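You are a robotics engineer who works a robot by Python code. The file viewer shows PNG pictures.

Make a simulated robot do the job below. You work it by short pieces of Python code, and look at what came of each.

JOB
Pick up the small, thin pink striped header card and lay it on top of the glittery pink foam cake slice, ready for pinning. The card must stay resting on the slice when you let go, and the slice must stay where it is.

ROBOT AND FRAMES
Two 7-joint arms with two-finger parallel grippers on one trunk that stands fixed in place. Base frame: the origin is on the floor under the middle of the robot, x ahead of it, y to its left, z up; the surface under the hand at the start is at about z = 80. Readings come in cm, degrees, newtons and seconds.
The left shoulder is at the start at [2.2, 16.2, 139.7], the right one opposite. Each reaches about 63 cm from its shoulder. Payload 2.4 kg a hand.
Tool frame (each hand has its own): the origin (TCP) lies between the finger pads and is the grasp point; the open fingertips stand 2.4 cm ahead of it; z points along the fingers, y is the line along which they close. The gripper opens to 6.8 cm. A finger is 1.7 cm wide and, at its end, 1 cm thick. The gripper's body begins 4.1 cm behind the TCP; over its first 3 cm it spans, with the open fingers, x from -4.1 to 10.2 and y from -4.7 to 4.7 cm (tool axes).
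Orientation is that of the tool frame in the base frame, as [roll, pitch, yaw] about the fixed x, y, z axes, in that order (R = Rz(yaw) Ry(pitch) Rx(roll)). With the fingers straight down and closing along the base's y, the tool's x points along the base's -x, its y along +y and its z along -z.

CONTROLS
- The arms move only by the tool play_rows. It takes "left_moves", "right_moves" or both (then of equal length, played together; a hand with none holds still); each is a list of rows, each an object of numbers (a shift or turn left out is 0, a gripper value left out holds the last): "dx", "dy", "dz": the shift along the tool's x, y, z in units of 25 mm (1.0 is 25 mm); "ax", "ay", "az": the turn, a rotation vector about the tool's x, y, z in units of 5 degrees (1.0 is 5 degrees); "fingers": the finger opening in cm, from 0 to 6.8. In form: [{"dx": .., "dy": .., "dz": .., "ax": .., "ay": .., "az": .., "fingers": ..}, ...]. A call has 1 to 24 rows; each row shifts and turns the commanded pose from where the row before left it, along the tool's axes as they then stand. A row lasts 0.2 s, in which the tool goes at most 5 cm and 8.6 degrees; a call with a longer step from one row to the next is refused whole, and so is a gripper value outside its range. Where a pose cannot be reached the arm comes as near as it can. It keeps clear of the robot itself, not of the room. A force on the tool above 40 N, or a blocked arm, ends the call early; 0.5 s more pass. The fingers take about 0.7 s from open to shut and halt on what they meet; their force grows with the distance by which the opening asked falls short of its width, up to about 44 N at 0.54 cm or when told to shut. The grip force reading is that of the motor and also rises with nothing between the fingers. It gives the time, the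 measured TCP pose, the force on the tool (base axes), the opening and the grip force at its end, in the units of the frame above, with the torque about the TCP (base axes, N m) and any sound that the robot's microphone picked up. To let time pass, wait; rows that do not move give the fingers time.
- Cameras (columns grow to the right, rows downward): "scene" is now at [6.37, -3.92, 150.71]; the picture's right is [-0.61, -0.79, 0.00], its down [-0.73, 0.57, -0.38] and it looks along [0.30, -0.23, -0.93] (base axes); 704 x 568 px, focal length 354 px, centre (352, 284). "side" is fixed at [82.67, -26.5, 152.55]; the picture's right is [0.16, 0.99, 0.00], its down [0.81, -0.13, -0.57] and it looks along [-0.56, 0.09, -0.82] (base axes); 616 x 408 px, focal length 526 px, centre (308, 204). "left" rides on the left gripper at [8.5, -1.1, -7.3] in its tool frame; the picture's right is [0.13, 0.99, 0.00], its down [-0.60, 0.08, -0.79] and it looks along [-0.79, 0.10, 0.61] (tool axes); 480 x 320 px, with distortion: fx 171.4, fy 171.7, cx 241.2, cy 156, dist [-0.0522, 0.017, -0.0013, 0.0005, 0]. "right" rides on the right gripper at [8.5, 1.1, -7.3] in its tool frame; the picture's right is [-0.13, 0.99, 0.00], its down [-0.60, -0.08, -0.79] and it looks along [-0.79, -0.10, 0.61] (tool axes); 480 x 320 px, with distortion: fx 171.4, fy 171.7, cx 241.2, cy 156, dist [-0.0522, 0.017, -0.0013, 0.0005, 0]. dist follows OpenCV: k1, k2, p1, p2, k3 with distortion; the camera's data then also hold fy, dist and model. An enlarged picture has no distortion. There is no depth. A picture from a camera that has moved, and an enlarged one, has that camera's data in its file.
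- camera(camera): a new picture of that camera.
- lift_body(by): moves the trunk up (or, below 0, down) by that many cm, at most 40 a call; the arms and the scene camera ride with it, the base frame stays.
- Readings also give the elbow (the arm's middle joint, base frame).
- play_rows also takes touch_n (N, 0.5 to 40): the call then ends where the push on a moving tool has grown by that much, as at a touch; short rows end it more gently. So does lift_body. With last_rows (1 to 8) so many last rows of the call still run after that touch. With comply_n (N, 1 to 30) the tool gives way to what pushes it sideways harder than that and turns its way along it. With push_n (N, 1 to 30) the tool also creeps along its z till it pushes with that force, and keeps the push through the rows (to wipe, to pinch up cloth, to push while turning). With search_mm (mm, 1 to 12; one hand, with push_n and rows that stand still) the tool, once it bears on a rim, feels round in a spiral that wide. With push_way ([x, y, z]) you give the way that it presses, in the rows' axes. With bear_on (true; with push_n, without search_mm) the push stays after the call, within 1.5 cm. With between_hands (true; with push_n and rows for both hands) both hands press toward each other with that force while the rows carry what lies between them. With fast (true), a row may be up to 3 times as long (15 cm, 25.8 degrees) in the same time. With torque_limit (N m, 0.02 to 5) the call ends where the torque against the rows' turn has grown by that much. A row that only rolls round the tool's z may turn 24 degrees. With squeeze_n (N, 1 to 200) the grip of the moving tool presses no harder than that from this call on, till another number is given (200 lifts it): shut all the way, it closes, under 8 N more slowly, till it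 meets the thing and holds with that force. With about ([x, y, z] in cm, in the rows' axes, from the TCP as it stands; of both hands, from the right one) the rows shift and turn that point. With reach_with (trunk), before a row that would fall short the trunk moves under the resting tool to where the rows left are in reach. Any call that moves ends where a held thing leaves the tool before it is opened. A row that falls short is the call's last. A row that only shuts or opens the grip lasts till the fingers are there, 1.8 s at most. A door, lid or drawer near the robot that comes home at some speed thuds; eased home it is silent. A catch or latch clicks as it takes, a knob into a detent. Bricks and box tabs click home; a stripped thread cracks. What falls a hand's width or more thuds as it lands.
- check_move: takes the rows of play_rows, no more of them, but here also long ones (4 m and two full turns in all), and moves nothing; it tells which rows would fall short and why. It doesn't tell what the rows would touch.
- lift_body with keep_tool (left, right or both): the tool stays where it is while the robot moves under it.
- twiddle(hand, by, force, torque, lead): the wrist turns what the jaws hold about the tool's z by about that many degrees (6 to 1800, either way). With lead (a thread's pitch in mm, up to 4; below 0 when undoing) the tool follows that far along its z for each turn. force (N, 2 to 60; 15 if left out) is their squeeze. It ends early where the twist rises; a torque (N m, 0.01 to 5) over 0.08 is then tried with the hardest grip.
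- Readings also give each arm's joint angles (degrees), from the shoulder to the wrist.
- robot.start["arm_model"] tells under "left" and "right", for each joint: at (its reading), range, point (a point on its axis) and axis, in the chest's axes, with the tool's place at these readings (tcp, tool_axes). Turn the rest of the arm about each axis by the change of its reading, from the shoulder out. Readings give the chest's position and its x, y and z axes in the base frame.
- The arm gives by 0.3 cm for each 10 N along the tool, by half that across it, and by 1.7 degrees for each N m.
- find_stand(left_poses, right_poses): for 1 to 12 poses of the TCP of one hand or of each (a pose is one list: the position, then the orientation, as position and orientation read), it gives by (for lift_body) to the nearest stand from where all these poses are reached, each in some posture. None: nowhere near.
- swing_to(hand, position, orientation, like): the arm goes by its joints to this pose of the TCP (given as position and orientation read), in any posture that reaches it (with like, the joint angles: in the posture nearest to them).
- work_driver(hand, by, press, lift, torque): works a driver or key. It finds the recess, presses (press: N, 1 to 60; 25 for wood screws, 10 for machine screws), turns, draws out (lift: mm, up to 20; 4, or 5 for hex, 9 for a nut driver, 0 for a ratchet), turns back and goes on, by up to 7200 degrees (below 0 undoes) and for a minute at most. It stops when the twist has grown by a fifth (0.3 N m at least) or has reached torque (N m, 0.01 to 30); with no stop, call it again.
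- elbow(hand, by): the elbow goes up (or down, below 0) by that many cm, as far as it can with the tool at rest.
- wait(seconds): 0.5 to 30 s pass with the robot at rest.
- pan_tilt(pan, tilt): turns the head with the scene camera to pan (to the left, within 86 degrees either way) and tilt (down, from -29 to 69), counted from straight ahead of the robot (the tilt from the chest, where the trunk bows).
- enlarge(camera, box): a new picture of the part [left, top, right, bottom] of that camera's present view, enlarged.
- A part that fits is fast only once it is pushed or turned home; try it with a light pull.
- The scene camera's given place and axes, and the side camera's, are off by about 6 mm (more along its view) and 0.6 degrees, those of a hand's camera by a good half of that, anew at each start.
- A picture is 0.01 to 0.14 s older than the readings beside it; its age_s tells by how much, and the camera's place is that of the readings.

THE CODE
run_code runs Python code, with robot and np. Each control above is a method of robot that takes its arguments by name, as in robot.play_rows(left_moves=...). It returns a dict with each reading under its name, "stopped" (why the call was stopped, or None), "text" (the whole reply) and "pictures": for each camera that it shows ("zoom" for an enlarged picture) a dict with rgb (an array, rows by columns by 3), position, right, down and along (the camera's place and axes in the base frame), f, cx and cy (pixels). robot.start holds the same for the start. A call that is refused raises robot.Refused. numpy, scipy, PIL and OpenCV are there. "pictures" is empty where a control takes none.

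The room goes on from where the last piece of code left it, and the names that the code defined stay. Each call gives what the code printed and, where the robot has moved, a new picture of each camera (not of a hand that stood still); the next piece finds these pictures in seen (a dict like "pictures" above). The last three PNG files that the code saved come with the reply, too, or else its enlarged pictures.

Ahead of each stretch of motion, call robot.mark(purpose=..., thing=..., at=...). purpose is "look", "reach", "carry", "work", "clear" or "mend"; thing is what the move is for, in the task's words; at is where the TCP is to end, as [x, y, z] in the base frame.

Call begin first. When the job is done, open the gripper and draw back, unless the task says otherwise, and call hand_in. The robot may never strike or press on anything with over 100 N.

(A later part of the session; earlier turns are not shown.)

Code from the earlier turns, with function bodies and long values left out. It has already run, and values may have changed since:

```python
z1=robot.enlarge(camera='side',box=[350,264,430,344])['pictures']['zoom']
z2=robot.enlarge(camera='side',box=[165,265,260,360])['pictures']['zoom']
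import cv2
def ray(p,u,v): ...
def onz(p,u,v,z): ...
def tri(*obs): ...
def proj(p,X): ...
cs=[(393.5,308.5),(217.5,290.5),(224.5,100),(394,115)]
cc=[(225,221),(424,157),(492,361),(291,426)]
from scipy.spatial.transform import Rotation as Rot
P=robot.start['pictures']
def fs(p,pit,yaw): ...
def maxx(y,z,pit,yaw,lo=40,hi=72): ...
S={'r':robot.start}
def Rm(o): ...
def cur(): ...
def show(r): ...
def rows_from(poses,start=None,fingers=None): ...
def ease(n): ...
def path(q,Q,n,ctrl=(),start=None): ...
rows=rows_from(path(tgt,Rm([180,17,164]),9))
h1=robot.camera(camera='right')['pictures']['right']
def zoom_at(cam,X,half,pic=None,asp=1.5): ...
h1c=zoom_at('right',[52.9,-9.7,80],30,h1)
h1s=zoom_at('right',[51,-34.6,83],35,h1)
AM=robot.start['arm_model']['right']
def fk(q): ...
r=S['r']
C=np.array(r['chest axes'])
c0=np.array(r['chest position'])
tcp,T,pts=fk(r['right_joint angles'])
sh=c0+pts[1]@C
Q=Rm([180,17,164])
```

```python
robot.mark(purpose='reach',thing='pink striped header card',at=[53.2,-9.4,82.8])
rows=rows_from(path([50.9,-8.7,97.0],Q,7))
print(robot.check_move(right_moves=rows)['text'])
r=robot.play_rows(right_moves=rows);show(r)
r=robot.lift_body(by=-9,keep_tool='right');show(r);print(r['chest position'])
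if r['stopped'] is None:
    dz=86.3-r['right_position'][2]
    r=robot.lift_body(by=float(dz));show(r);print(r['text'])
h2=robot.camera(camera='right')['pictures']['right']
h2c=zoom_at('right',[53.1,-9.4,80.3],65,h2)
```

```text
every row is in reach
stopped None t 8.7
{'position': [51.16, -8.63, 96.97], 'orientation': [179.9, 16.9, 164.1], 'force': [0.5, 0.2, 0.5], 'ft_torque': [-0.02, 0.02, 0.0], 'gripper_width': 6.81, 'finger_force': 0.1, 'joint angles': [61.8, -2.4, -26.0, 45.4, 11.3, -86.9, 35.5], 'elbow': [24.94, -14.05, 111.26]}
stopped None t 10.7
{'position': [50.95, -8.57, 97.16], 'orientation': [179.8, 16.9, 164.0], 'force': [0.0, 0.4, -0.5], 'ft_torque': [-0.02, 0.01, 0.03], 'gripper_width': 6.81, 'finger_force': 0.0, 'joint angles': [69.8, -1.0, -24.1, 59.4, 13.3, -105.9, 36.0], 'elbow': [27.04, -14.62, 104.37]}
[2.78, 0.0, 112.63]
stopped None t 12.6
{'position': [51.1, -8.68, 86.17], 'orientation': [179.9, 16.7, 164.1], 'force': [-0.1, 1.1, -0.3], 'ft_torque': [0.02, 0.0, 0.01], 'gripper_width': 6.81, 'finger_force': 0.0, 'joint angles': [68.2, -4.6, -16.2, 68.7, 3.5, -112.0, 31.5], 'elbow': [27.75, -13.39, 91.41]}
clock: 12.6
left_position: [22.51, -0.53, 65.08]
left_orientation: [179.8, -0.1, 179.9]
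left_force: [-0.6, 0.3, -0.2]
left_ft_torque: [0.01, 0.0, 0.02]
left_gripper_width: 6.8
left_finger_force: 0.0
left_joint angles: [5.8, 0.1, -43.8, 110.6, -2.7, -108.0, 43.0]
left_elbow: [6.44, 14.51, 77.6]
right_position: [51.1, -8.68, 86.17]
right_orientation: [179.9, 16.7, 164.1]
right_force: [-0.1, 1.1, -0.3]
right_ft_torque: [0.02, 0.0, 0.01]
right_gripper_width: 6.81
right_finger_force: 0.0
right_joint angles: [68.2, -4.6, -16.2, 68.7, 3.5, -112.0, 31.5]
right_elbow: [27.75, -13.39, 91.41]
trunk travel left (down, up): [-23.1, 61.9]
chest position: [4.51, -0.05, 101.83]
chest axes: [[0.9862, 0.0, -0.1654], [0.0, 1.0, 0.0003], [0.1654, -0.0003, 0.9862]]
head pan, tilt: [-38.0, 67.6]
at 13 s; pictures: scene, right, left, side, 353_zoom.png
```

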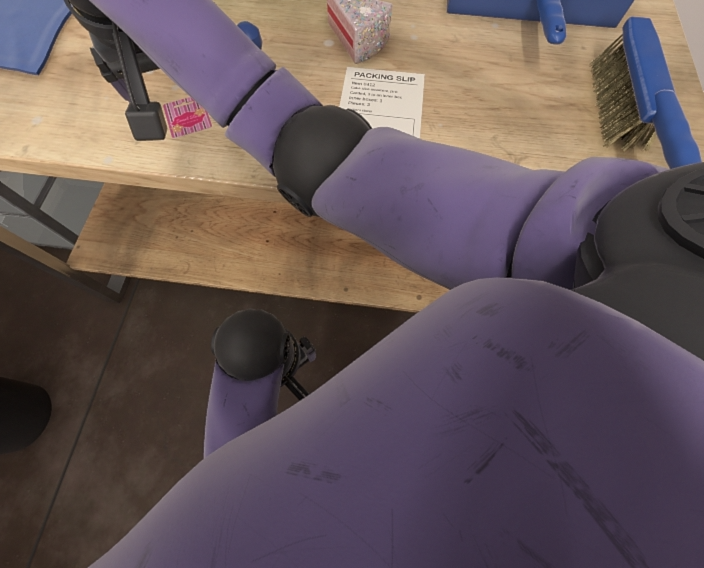

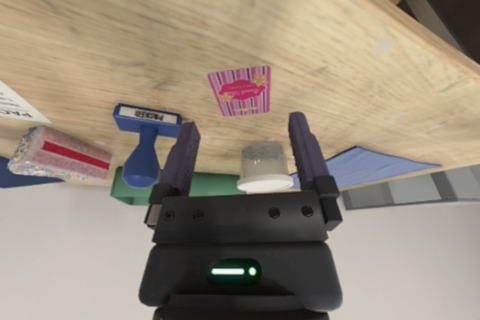

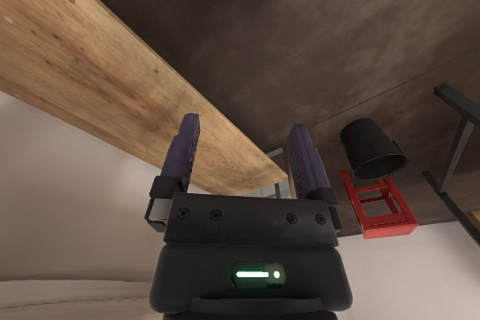

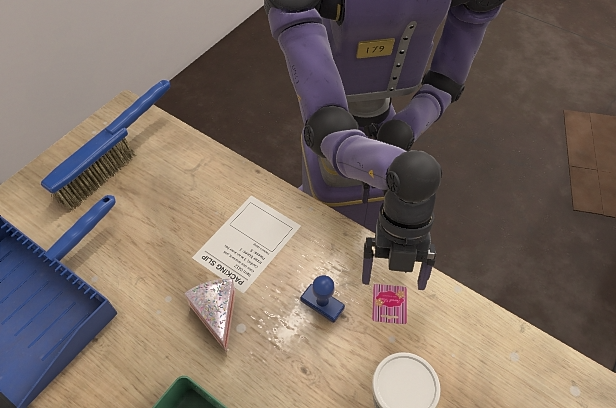

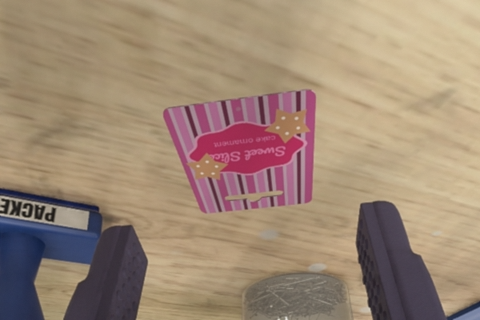

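```python
h2z=robot.enlarge(camera='right',box=[196,61,286,121])['pictures']['zoom']
h2f=robot.enlarge(camera='right',box=[168,60,318,160])['pictures']['zoom']
s2=robot.enlarge(camera='side',box=[335,248,455,328])['pictures']['zoom']
```

```text
at 13 s; pictures: 355_zoom.png, 356_zoom.png, 357_zoom.png
```

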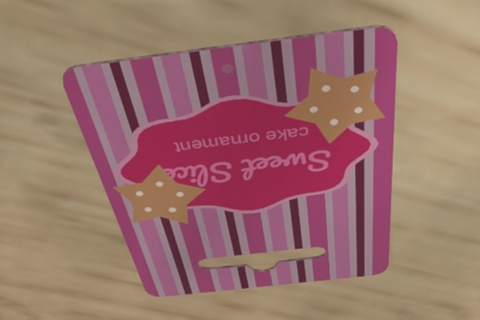

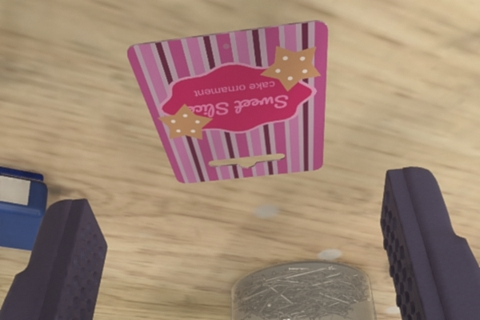

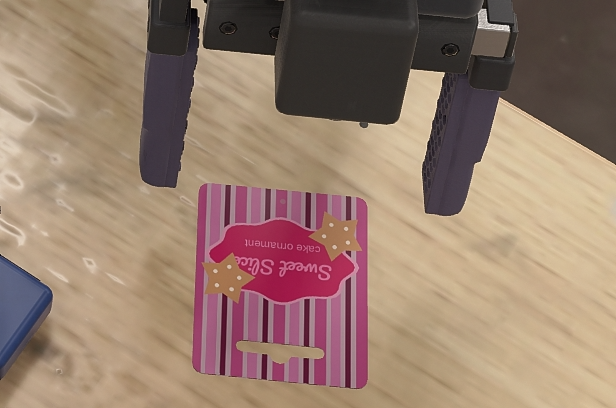

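```python
p,R=cur()
c2=[(388.5,273),(148,298),(60.5,68.5),(398,26)]
K=[]
for a,c,c1 in zip(cs,c2,[(313,238),(161,256.5),(190,103),(375,79)]):
    X,e=tri((z1,*a),(h2z,*c));K.append(X);print(X,np.array(e),tri((h1c,*c1),(h2z,*c))[0],onz(h2z,*c,80.05))
K=np.array(K);print('centre',K.mean(0),'w',np.linalg.norm(K[0]-K[1]),np.linalg.norm(K[2]-K[3]),'l',np.linalg.norm(K[0]-K[3]),np.linalg.norm(K[1]-K[2]))
d=K[0]+K[1]-K[2]-K[3];print('yaw',np.degrees(np.arctan2(d[1],d[0])))
for nm,t,hp,sp in [('-y front',[-.85,-3.4,2.4],(107.5,246),(176,187)),('+y front',[-.85,3.4,2.4],(381,221),(425,213)),('+y rear',[.85,3.4,2.4],(386,170),(422,168))]:
    X,e=tri((h2f,*hp),(s2,*sp));W=p+R.apply(t)
    print(nm,X,np.array(e),W,R.inv().apply(X-p),proj(h2f,W),proj(s2,W))
print(proj(h2f,p+R.apply([.85,-3.4,2.4])))
```

```text
[56.61 -7.7  80.28] [0.09 0.09] [56.66 -7.6  80.35] [56.99 -7.68 80.05]
[ 55.3  -12.46  80.24] [0.11 0.11] [ 55.54 -12.43  80.17] [ 55.6  -12.49  80.05]
[ 49.58 -10.84  80.26] [0.17 0.17] [ 49.84 -10.81  80.08] [ 49.82 -10.81  80.05]
[50.86 -6.12 80.41] [0.09 0.09] [51.   -6.05 80.33] [51.22 -6.08 80.05]
centre [53.09 -9.28 80.29] w 4.937944538974479 4.896908390757386 l 5.966461985855002 5.942088734432234
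yaw -15.570592735715204
-y front [ 51.51 -12.45  84.37] [0.12 0.12] [ 51.62 -12.36  84.11] [-0.85 -3.52  2.12] [108.81 238.05] [182.96 196.1 ]
+y front [53.36 -5.84 84.42] [0.07 0.07] [53.48 -5.82 84.12] [-0.83  3.34  2.09] [378.13 212.18] [428.01 221.25]
+y rear [51.84 -5.44 84.05] [0.06 0.06] [51.91 -5.37 83.63] [0.77 3.31 1.99] [384.43 154.71] [424.77 176.22]
[ 85.86 186.57]
at 13 s; pictures: none, as the robot has not moved
```

```python
Q=Rm([180,17,164.4]);PIN=np.array([.85,0,2.4])
G=np.array([53.2,-9.22,80.0])-Q.apply(PIN);print(G)
ps=path(G+[0,0,.5],Q,9,ctrl=[G+[0,0,2.0]])+[(G+[0,0,.5-.055*(i+1)],Q) for i in range(15)]
rows=rows_from(ps,fingers=6.0)
print(robot.check_move(right_moves=rows)['text'])
robot.mark(purpose='reach',thing='pink striped header card',at=[float(v) for v in G])
r=robot.play_rows(right_moves=rows,touch_n=2.0);show(r);print(r['text'])
h3=robot.enlarge(camera='right',box=[168,75,318,175])['pictures']['zoom']
s3=robot.enlarge(camera='side',box=[335,262,455,342])['pictures']['zoom']
```

```text
[53.31 -9.25 82.54]
every row is in reach
stopped stopped in row 20 (right hand): the force on the tool changed by as much as was asked; the commanded pose now lies on the row's line, as far along as the tool got t 17.4
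{'position': [53.25, -9.2, 82.67], 'orientation': [-179.9, 17.0, 164.1], 'force': [-0.3, 0.8, -0.7], 'ft_torque': [0.0, 0.03, 0.02], 'gripper_width': 6.03, 'finger_force': 0.0, 'joint angles': [69.1, -4.6, -16.2, 56.2, 3.2, -100.2, 30.6], 'elbow': [27.78, -13.64, 91.87]}
clock: 17.4
left_position: [22.57, -0.56, 65.11]
left_orientation: [179.8, -0.1, -180.0]
left_force: [-0.7, -0.3, 1.2]
left_ft_torque: [0.0, -0.02, 0.02]
left_gripper_width: 6.8
left_finger_force: 0.1
left_joint angles: [5.8, 0.1, -43.8, 110.5, -2.6, -107.9, 43.0]
left_elbow: [6.44, 14.51, 77.6]
right_position: [53.25, -9.2, 82.67]
right_orientation: [-179.9, 17.0, 164.1]
right_force: [-0.3, 0.8, -0.7]
right_ft_torque: [0.0, 0.03, 0.02]
right_gripper_width: 6.03
right_finger_force: 0.0
right_joint angles: [69.1, -4.6, -16.2, 56.2, 3.2, -100.2, 30.6]
right_elbow: [27.78, -13.64, 91.87]
right joints allow a turn about the tool's z of: [160.0, -220.0]
trunk travel left (down, up): [-23.1, 61.9]
chest position: [4.54, -0.05, 101.82]
chest axes: [[0.9862, 0.0001, -0.1657], [0.0, 1.0, 0.0003], [0.1657, -0.0003, 0.9862]]
head pan, tilt: [-38.0, 67.6]
stopped in row 20 (right hand): the force on the tool changed by as much as was asked; the commanded pose now lies on the row's line, as far along as the tool got
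at 17 s; pictures: scene, right, side, 360_zoom.png, 361_zoom.png
```

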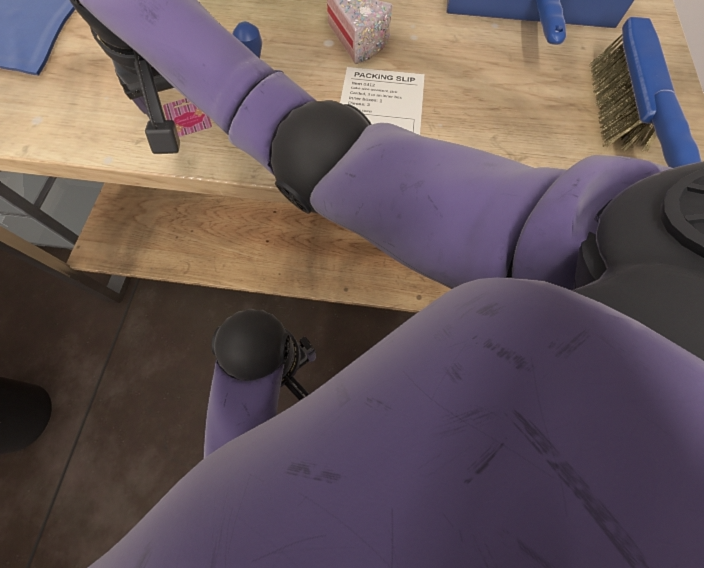

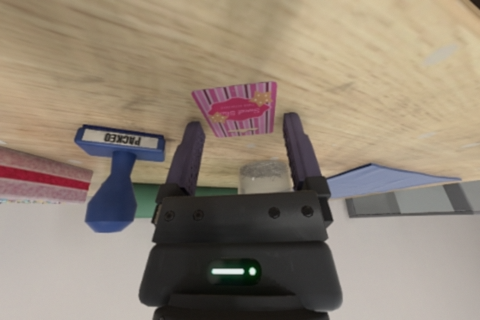

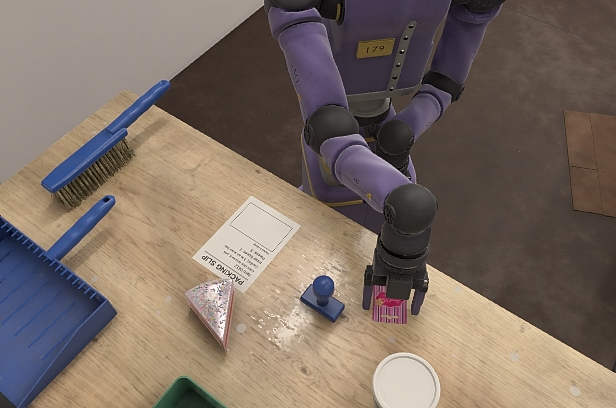

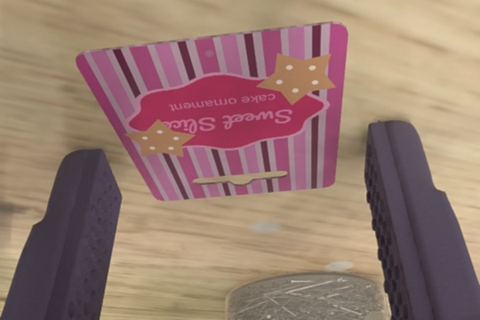

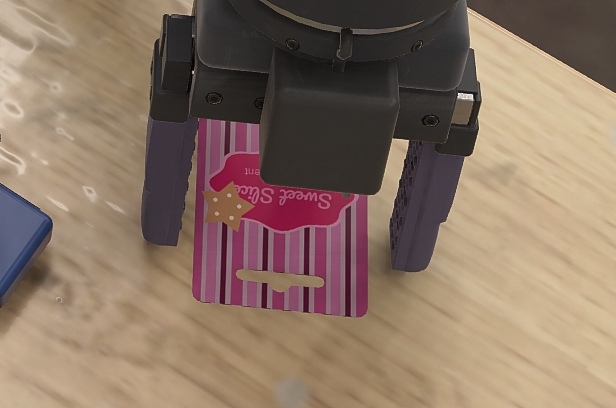

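```python
c3=[(335,187),(156,202.5),(72,55),(350,22)]
K3=[]
for a,c in zip(cs,c3):
    X,e=tri((z1,*a),(h3,*c));K3.append(X);print(X,np.array(e))
K3=np.array(K3);print(K3.mean(0))
p,R=cur()
for nm,t,hp,sp in [('-y front',[-.85,-3.015,2.4],(122,196),(177,246)),('+y front',[-.85,3.015,2.4],(363,174),(392,269)),('+y rear',[.85,3.015,2.4],(368,123),(390,230))]:
    X,e=tri((h3,*hp),(s3,*sp));W=p+R.apply(t)
    print(nm,X,np.array(e),W,R.inv().apply(X-p))
a=robot.enlarge(camera='right',box=[178,100,232,136])['pictures']['zoom']
b=robot.enlarge(camera='right',box=[256,92,310,128])['pictures']['zoom']
c=robot.enlarge(camera='scene',box=[150,85,225,145])['pictures']['zoom']
```

```text
[56.6  -7.66 80.24] [0.12 0.12]
[ 55.3  -12.43  80.19] [0.14 0.14]
[ 49.6  -10.82  80.21] [0.2 0.2]
[50.84 -6.08 80.36] [0.11 0.11]
[53.08 -9.25 80.25]
-y front [ 53.82 -12.55  80.64] [0.15 0.15] [ 53.88 -12.52  80.63] [-0.81 -3.06  2.37]
+y front [55.43 -6.73 80.68] [0.09 0.09] [55.53 -6.72 80.62] [-0.77  2.98  2.31]
+y rear [54.08 -6.32 80.2 ] [0.1 0.1] [53.97 -6.27 80.12] [0.71 3.   2.36]
at 17 s; pictures: 363_zoom.png, 364_zoom.png, 365_zoom.png
```

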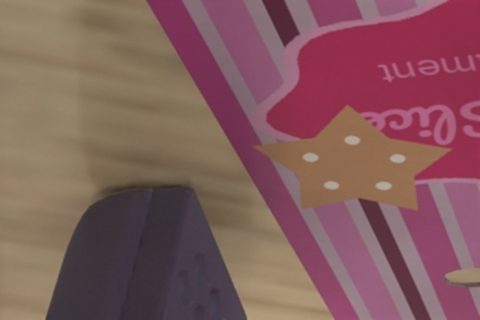

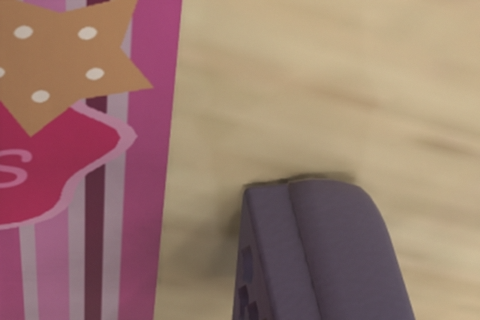

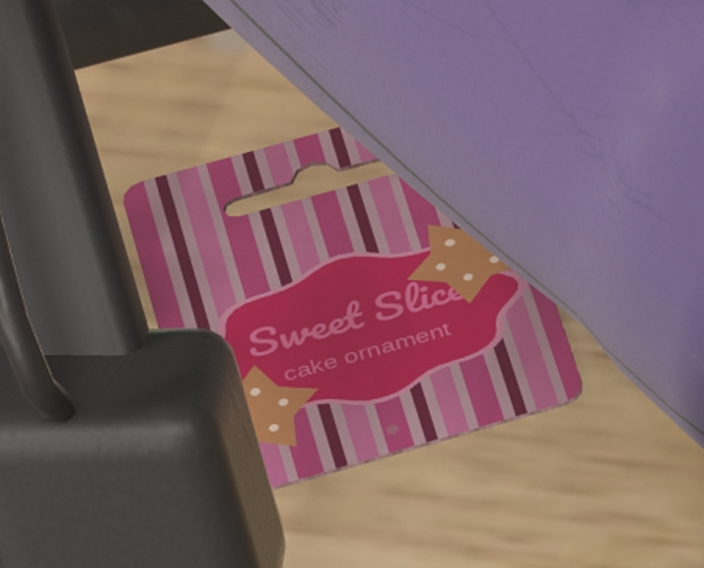

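```python
def base_row(d,**k):
    v=cur()[1].inv().apply(np.array(d,float))/2.5
    return dict(dx=float(v[0]),dy=float(v[1]),dz=float(v[2]),**k)
robot.mark(purpose='reach',thing='pink striped header card',at=[53.25,-9.2,82.62])
r=robot.play_rows(right_moves=[base_row([0,0,-.05]),{'dz':0},{'dz':0},{'dz':0}]);show(r)
print([l for l in r['text'].split('\n') if 'mean' in l])
```

```text
stopped None t 18.2
{'position': [53.25, -9.2, 82.68], 'orientation': [-179.9, 17.0, 164.1], 'force': [-0.4, -0.6, -0.6], 'mean force': [-0.01, -0.13, -0.13], 'ft_torque': [-0.02, -0.01, 0.0], 'gripper_width': 6.03, 'finger_force': 0.0, 'joint angles': [69.1, -4.6, -16.2, 56.2, 3.2, -100.2, 30.6], 'elbow': [27.78, -13.64, 91.87]}
['left_mean force: [-0.11, -0.2, 0.48]', 'right_mean force: [-0.01, -0.13, -0.13]']
at 18 s; pictures: scene, side
```

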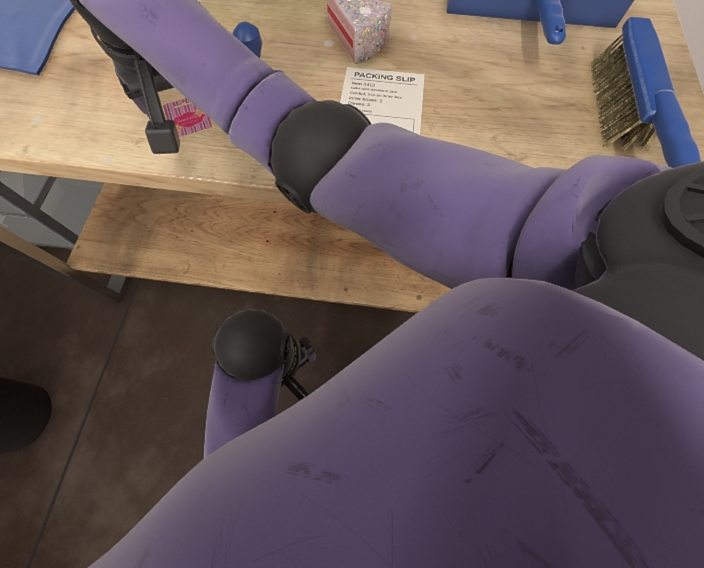

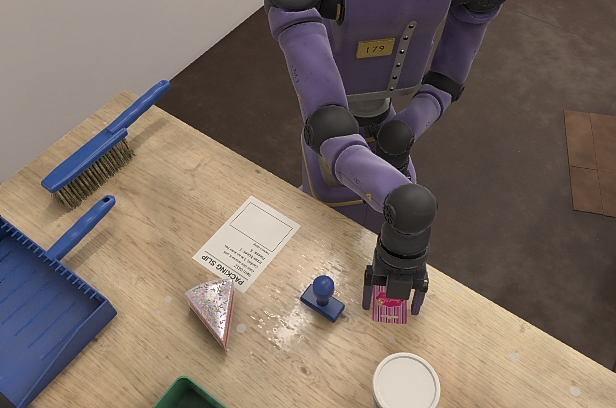

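```python
r=robot.play_rows(right_moves=[base_row([0,0,-.09]),{'dz':0},{'dz':0},{'dz':0}]);show(r)
a=robot.enlarge(camera='right',box=[178,100,232,136])['pictures']['zoom']
b=robot.enlarge(camera='right',box=[256,92,310,128])['pictures']['zoom']
```

```text
stopped None t 19.1
{'position': [53.26, -9.21, 82.66], 'orientation': [180.0, 17.0, 164.1], 'force': [-1.8, 0.7, 2.9], 'mean force': [-1.2, 0.09, 2.25], 'ft_torque': [0.06, 0.03, 0.04], 'gripper_width': 6.03, 'finger_force': 0.0, 'joint angles': [69.3, -4.5, -16.1, 55.7, 3.4, -99.9, 30.5], 'elbow': [27.56, -13.63, 91.65]}
at 19 s; pictures: scene, side, 369_zoom.png, 370_zoom.png
```

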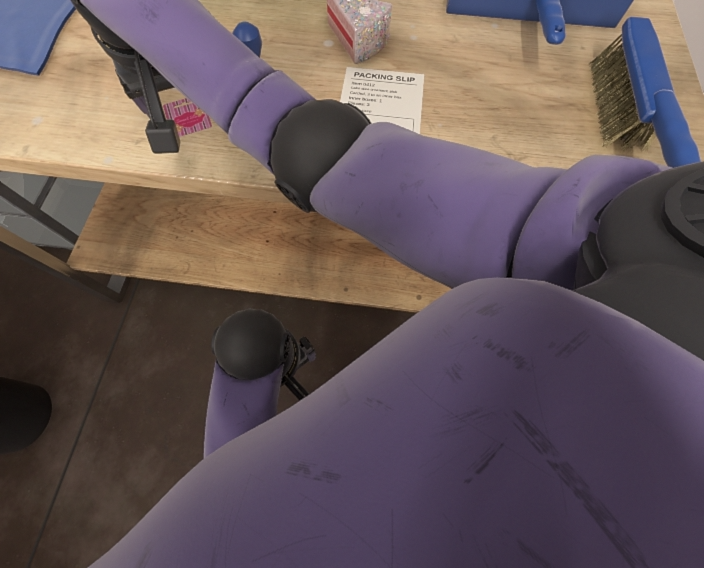

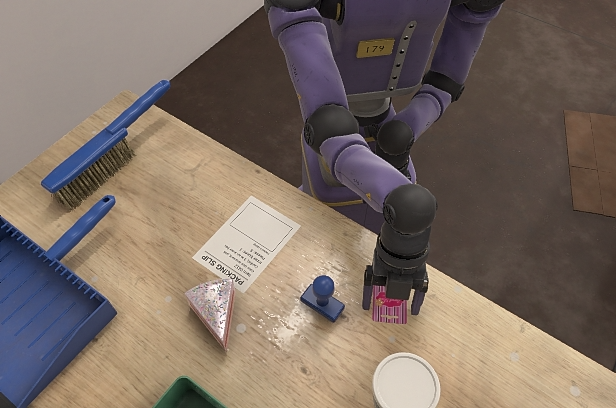

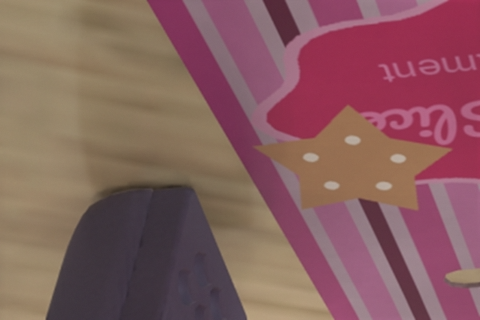

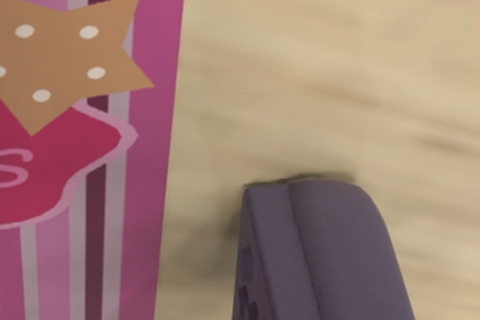

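```python
robot.mark(purpose='reach',thing='pink striped header card',at=[53.26,-9.21,82.66])
r=robot.play_rows(right_moves=[{'fingers':4.4},{'dz':0},{'dz':0}],squeeze_n=4);show(r);print(r['text'].split('\n')[-2:])
a=robot.enlarge(camera='right',box=[178,100,232,136])['pictures']['zoom']
b=robot.enlarge(camera='right',box=[256,92,310,128])['pictures']['zoom']
s4=robot.enlarge(camera='side',box=[335,262,455,342])['pictures']['zoom']
```

```text
stopped None t 20.9
{'position': [53.3, -9.24, 82.66], 'orientation': [-180.0, 17.3, 164.2], 'force': [-0.6, 0.7, 5.0], 'mean force': [-0.32, 0.3, 4.51], 'ft_torque': [0.04, 0.0, -0.01], 'gripper_width': 4.95, 'finger_force': 4.7, 'joint angles': [69.2, -4.5, -16.1, 55.9, 3.3, -99.8, 30.4], 'elbow': [27.9, -13.57, 91.94]}
['chest axes: [[0.9863, 0.0, -0.1649], [0.0, 1.0, 0.0002], [0.1649, -0.0002, 0.9863]]', 'head pan, tilt: [-38.0, 67.6]']
at 21 s; pictures: scene, right, side, 373_zoom.png, 374_zoom.png, 375_zoom.png
```

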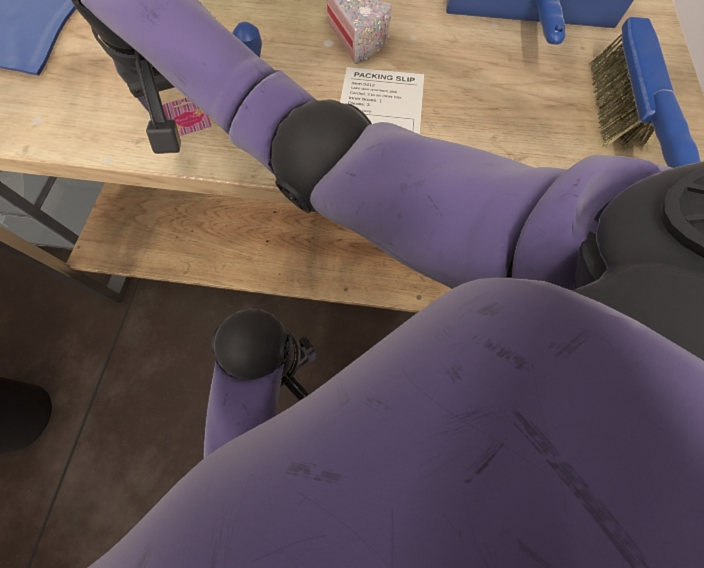

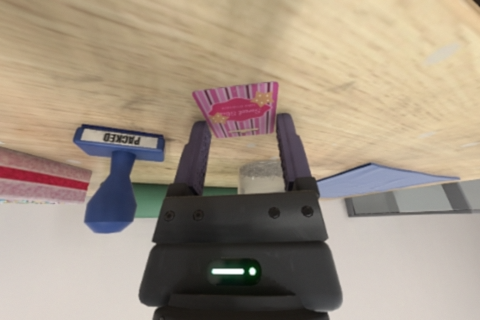

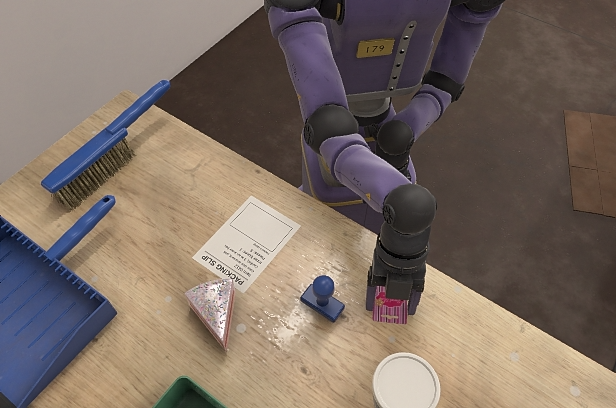

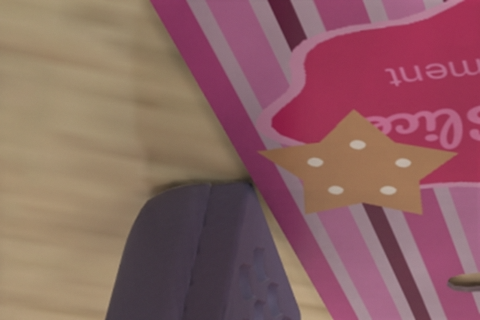

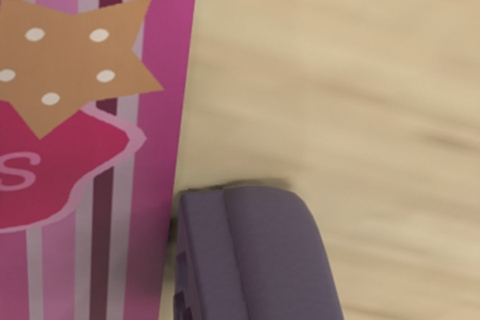

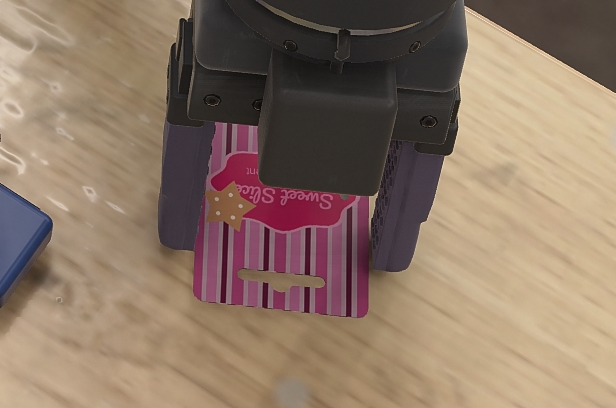

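```python
robot.mark(purpose='carry',thing='pink striped header card',at=[51.1,-34.2,87.4])
r=robot.play_rows(right_moves=[base_row([0,0,d]) for d in (.05,.05,.06,.08,.15,.3,.45,.45,.3)]);show(r)
h5=robot.enlarge(camera='right',box=[168,70,318,170])['pictures']['zoom']
s5=robot.enlarge(camera='side',box=[335,255,455,335])['pictures']['zoom']
c5=robot.enlarge(camera='scene',box=[140,75,235,150])['pictures']['zoom']
```

```text
stopped None t 23.2
{'position': [53.18, -9.27, 84.31], 'orientation': [-180.0, 17.2, 164.2], 'force': [-0.2, -0.1, -0.4], 'ft_torque': [0.0, 0.02, 0.04], 'gripper_width': 4.95, 'finger_force': 4.0, 'joint angles': [70.9, -4.6, -15.8, 57.3, 3.5, -102.9, 30.2], 'elbow': [27.97, -13.55, 92.19]}
at 23 s; pictures: scene, right, side, 378_zoom.png, 379_zoom.png, 380_zoom.png
```

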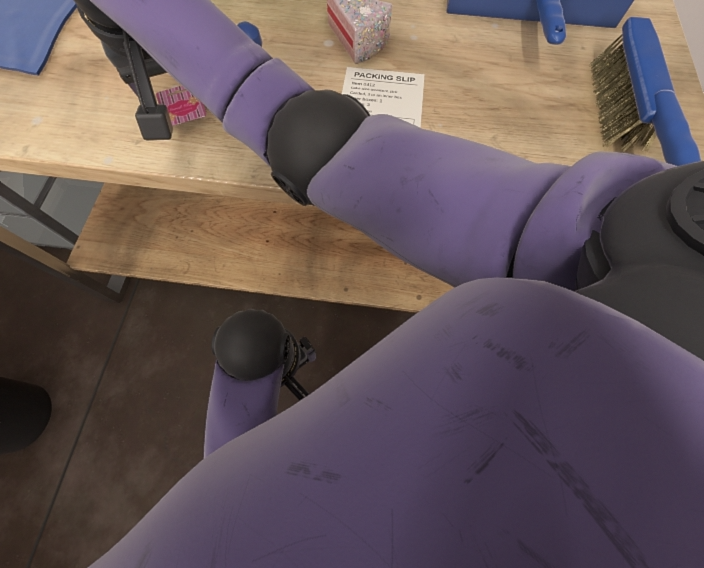

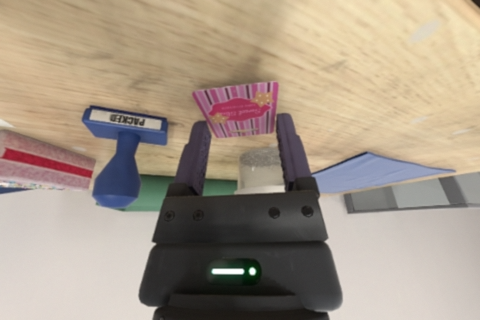

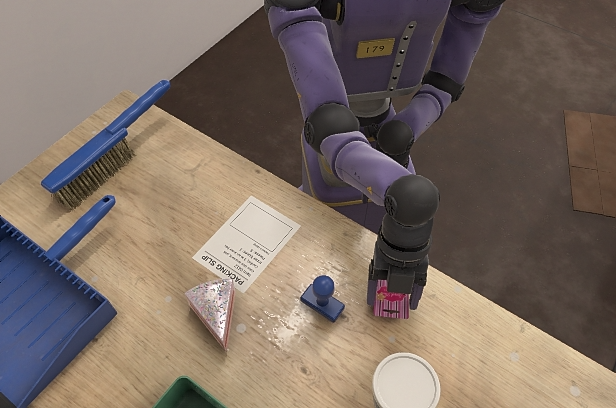

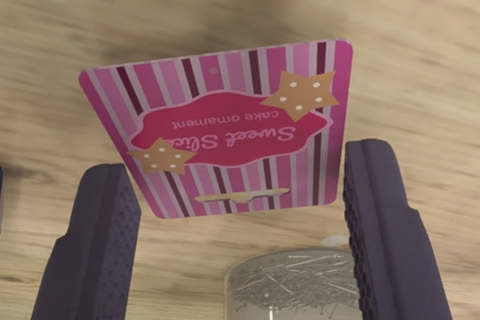

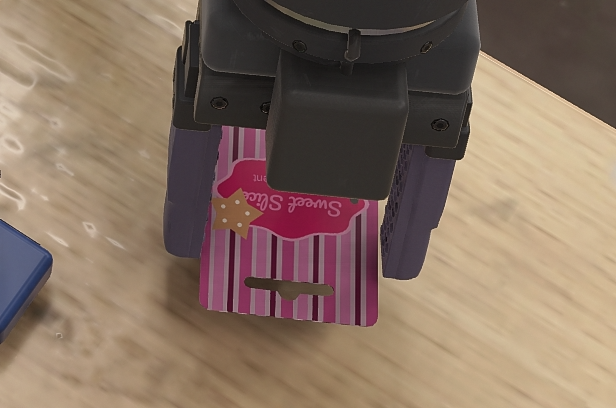

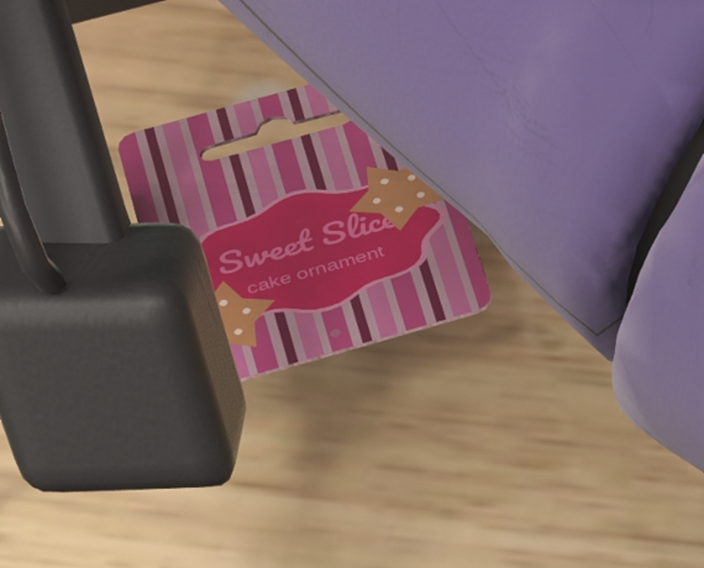

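```python
print('L',tri((z2,395,60),(h1s,241,138)));print('R',tri((z2,187,122),(h1s,134,190)));print('spot',tri((z2,301,128),(h1s,216,185)))
print('paper',tri((z2,443,122),(h1s,282,37)))
print('tip',tri((z2,352,322),(h2,107,178)), onz(z2,352,322,84.75))
kn=tri((P['side'],323,286),(h2,141,170));print('knob',kn, 'r',np.linalg.norm(kn[0]-P['side']['position'])*11/526)
top=np.array([onz(z2,u,v,84.75)[:2] for u,v in [(352,322),(395,60),(340,62),(280,74),(230,95),(187,122)]])
M=cv2.moments(top.astype(np.float32));cen=np.array([M['m10'],M['m01']])/M['m00'];print(top,cen)
d=top[0]-(top[1]+top[-1])/2;print('axis',np.degrees(np.arctan2(d[1],d[0])))
r=S['r'];C=np.array(r['chest axes']);c0=np.array(r['chest position']);sh=c0+np.array(AM['point'][1])@C
for yaw in (175,182,189):
    Q2=Rm([180,17.2,yaw]);T2=np.array([cen[0]+.1,cen[1]+.1,84.7])-Q2.apply(PIN)
    p0=cur()[0]
    ps=path(T2+[0,0,1.8],Q2,24,ctrl=[[53.3,-9.5,96.0],[52,-27,93.8]])
    print(yaw,T2,[round(float(np.linalg.norm(q-16.6*Qq.as_matrix()[:,2]-sh)),1) for q,Qq in ps])
    print(robot.check_move(right_moves=rows_from(ps))['text'])
print(np.array([q+Qq.apply(PIN) for q,Qq in ps]))
```

```text
L (array([ 47.65, -31.5 ,  84.75]), [0.10344289055423968, 0.10344289055426302])
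R (array([ 48.73, -38.4 ,  84.58]), [0.1228289036580935, 0.12282890365809564])
spot (array([ 49.64, -34.73,  84.82]), [0.09144644600730119, 0.09144644600729368])
paper (array([ 47.96, -30.37,  80.2 ]), [0.1186439356069894, 0.11864393560698994])
tip (array([ 56.38, -33.53,  84.15]), [0.3107289512108985, 0.31072895121088734]) [ 56.33 -33.64  84.75]
knob (array([ 51.58, -19.14,  86.17]), [0.18644439229251464, 0.18644439229252177]) r 1.5406186695120745
[[ 56.33 -33.64]
 [ 47.58 -31.58]
 [ 47.36 -33.39]
 [ 47.48 -35.38]
 [ 47.97 -37.04]
 [ 48.72 -38.46]] [ 50.59 -34.61]
axis 9.631203604714171
175 [ 50.79 -34.52  87.24] [43.0, 43.0, 43.0, 42.9, 42.9, 42.8, 42.7, 42.6, 42.4, 42.3, 42.2, 42.1, 42.1, 42.1, 42.3, 42.4, 42.6, 42.9, 43.1, 43.3, 43.5, 43.6, 43.7, 43.7]
every row is in reach
182 [ 50.79 -34.51  87.24] [43.0, 43.0, 43.0, 42.9, 42.9, 42.8, 42.7, 42.5, 42.4, 42.3, 42.1, 42.1, 42.1, 42.1, 42.3, 42.5, 42.7, 43.0, 43.3, 43.5, 43.7, 43.8, 43.9, 44.0]
every row is in reach
189 [ 50.79 -34.5   87.24] [43.0, 43.0, 43.0, 42.9, 42.8, 42.7, 42.6, 42.5, 42.3, 42.2, 42.1, 42.1, 42.1, 42.2, 42.4, 42.6, 42.9, 43.2, 43.5, 43.7, 44.0, 44.1, 44.2, 44.3]
every row is in reach
[[ 53.08  -9.25  81.94]
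 [ 53.09  -9.28  82.44]
 [ 53.09  -9.37  83.2 ]
 [ 53.08  -9.57  84.14]
 [ 53.07  -9.94  85.19]
 [ 53.04 -10.52  86.27]
 [ 52.99 -11.35  87.31]
 [ 52.91 -12.44  88.25]
 [ 52.81 -13.8   89.05]
 [ 52.69 -15.4   89.66]
 [ 52.55 -17.2   90.08]
 [ 52.38 -19.15  90.3 ]
 [ 52.2  -21.19  90.33]
 [ 52.01 -23.24  90.18]
 [ 51.81 -25.24  89.89]
 [ 51.62 -27.13  89.49]
 [ 51.43 -28.85  89.01]
 [ 51.25 -30.36  88.5 ]
 [ 51.09 -31.65  87.99]
 [ 50.96 -32.69  87.51]
 [ 50.84 -33.49  87.1 ]
 [ 50.76 -34.06  86.78]
 [ 50.7  -34.4   86.57]
 [ 50.69 -34.51  86.5 ]]
at 23 s; pictures: scene, side
```

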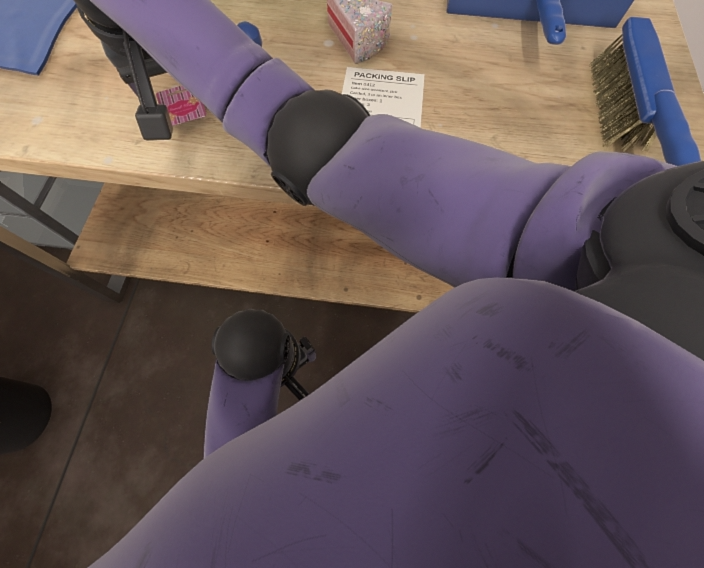

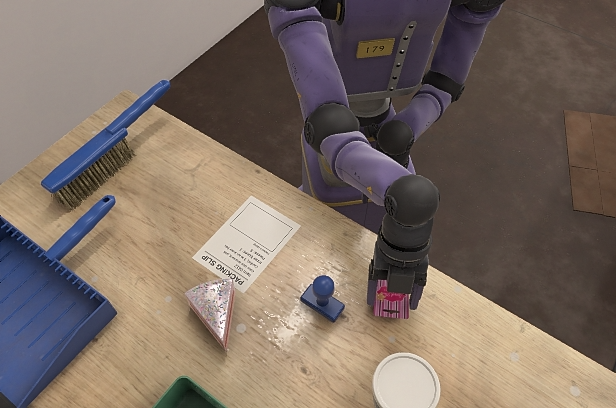

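```python
Q2=Rm([180,17.2,189.5]);T2=np.array([cen[0]+.15,cen[1]+.1,84.7])-Q2.apply(PIN)
ps=path(T2+[0,0,1.8],Q2,24,ctrl=[[53.5,-9.3,96.3],[52.3,-27,93.8]])
rows=rows_from(ps);ck=robot.check_move(right_moves=rows)['text'];print(ck)
if 'every row' in ck:
    robot.mark(purpose='carry',thing='pink striped header card',at=[float(v) for v in T2])
    r=robot.play_rows(right_moves=rows);show(r);print(r['text'].split('\n')[-5:])
h6=robot.enlarge(camera='right',box=[160,40,325,150])['pictures']['zoom']
s6=robot.enlarge(camera='side',box=[165,265,260,360])['pictures']['zoom']
```

```text
every row is in reach
stopped None t 30.0
{'position': [50.86, -34.39, 89.06], 'orientation': [-179.8, 17.2, -170.5], 'force': [-0.2, 0.0, -0.6], 'ft_torque': [-0.03, 0.03, -0.01], 'gripper_width': 4.95, 'finger_force': 4.3, 'joint angles': [91.0, 46.0, -57.4, 49.1, 70.5, -88.7, -10.7], 'elbow': [24.14, -31.97, 100.43]}
["right joints allow a turn about the tool's z of: [190.0, -160.0]", 'trunk travel left (down, up): [-23.1, 61.9]', 'chest position: [4.53, -0.21, 101.73]', 'chest axes: [[0.9861, 0.0003, -0.1659], [0.0, 1.0, 0.002], [0.1659, -0.002, 0.9861]]', 'head pan, tilt: [-38.0, 67.6]']
at 30 s; pictures: scene, right, side, 388_zoom.png, 389_zoom.png
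```

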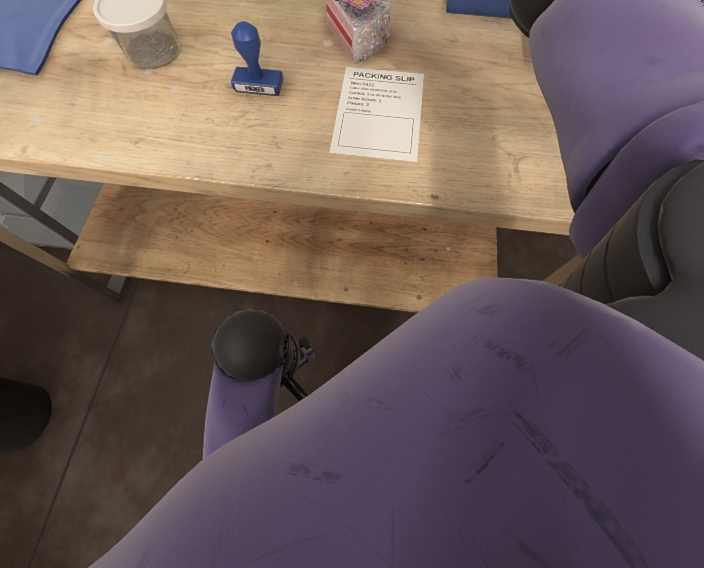

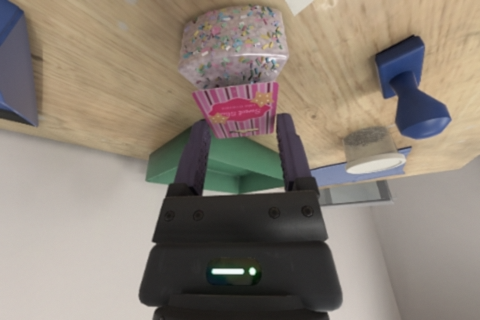

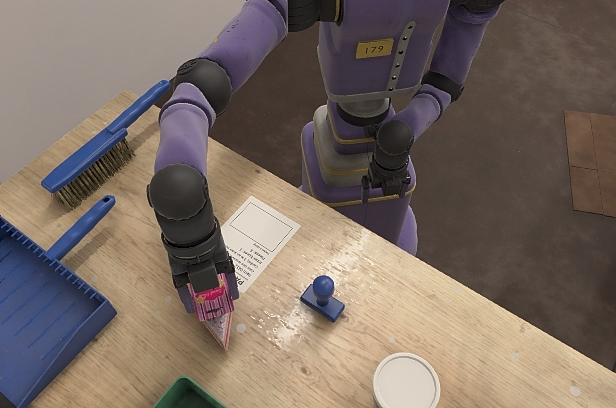

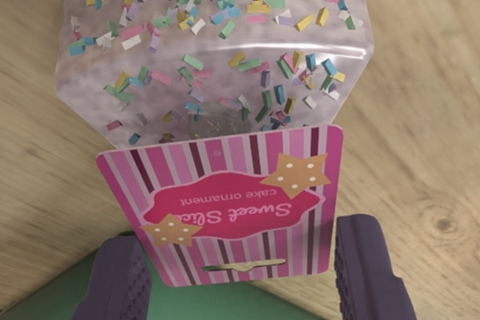

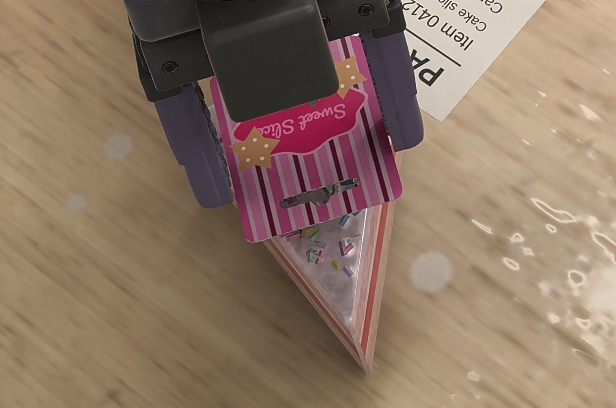

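```python
A=tri((s6,403,198),(h6,328,273));B=tri((s6,246,246),(h6,166,289));print(A,B)
print('starL',tri((s6,254,150),(h6,171,230)),'starR',tri((s6,345,77),(h6,298,173)))
L=tri((z2,395,60),(h6,372,52));Rr=tri((z2,187,122),(h6,55,94));print(L,Rr)
pk=tri((s6,315,127),(h6,240,200))
zc=(A[0][2]+B[0][2])/2
Kc=np.array([onz(h6,u,v,zc) for u,v in [(328,273),(166,289),(92,153),(344,123)]]);print(Kc,Kc.mean(0))
zt=(L[0][2]+Rr[0][2])/2
print(onz(h6,372,52,zt),onz(h6,55,94,zt),onz(h6,330,122,zt),onz(h6,112,146,zt))
p,R=cur();print(p+R.apply(PIN))
c6=robot.enlarge(camera='scene',box=[318,0,400,66])['pictures']['zoom']
```

```text
(array([ 53.39, -31.54,  86.77]), [0.04381947743960464, 0.043819477439594974]) (array([ 54.21, -36.39,  86.82]), [0.05509712380879558, 0.055097123808790956])
starL (array([ 51.04, -35.98,  86.77]), [0.07437422876707714, 0.07437422876708255]) starR (array([ 48.96, -33.08,  86.75]), [0.012900686790542277, 0.012900686790524491])
(array([ 47.66, -31.62,  84.86]), [0.04509788501932718, 0.04509788501932271]) (array([ 48.78, -38.33,  84.82]), [0.11617056273547628, 0.11617056273547897])
[[ 53.33 -31.51  86.79]
 [ 54.25 -36.34  86.79]
 [ 48.32 -37.19  86.79]
 [ 47.55 -32.48  86.79]] [ 50.86 -34.38  86.79]
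[ 47.68 -31.66  84.84] [ 48.76 -38.2   84.84] [ 49.51 -32.1   84.84] [ 50.3  -37.31  84.84]
[ 50.76 -34.42  86.52]
at 30 s; pictures: 391_zoom.png
```

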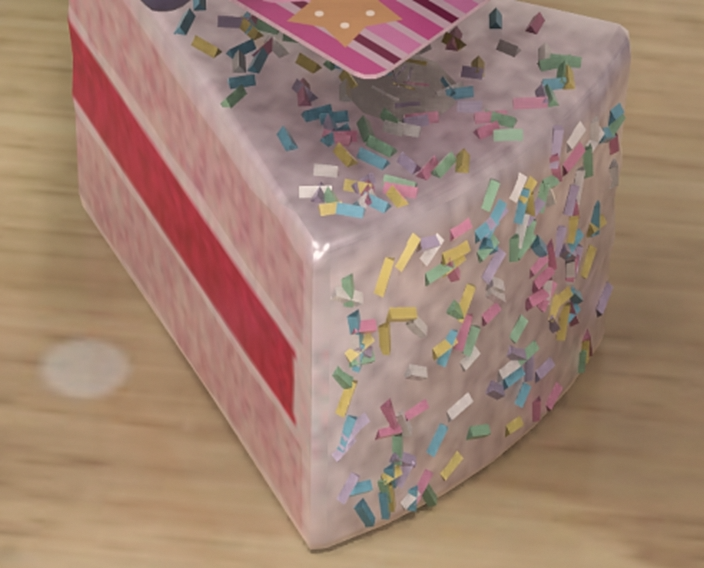

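```python
p,R=cur();Q2=Rm([180,17.2,189.5])
e=p+np.array([-.04,-.19,0])
ps=path(e+[0,0,-1.6],Q2,6)+[(e+[0,0,-1.6-.05*(i+1)],Q2) for i in range(8)]
robot.mark(purpose='carry',thing='pink striped header card',at=[float(e[0]),float(e[1]),float(e[2]-1.9)])
r=robot.play_rows(right_moves=rows_from(ps),touch_n=1.3);show(r)
h7=robot.enlarge(camera='right',box=[160,50,325,160])['pictures']['zoom']
s7=robot.enlarge(camera='side',box=[165,265,260,360])['pictures']['zoom']
c7=robot.enlarge(camera='scene',box=[318,0,400,66])['pictures']['zoom']
```

```text
stopped stopped in row 14 (right hand): the force on the tool changed by as much as was asked; the commanded pose now lies on the row's line, as far along as the tool got t 33.3
{'position': [50.85, -34.59, 87.04], 'orientation': [-179.8, 17.2, -170.5], 'force': [-0.5, 0.4, 1.1], 'ft_torque': [0.03, -0.01, 0.01], 'gripper_width': 4.95, 'finger_force': 3.8, 'joint angles': [88.0, 46.5, -57.0, 49.6, 70.7, -86.1, -10.9], 'elbow': [23.88, -31.99, 99.22]}
at 33 s; pictures: scene, right, side, 393_zoom.png, 394_zoom.png, 395_zoom.png
```

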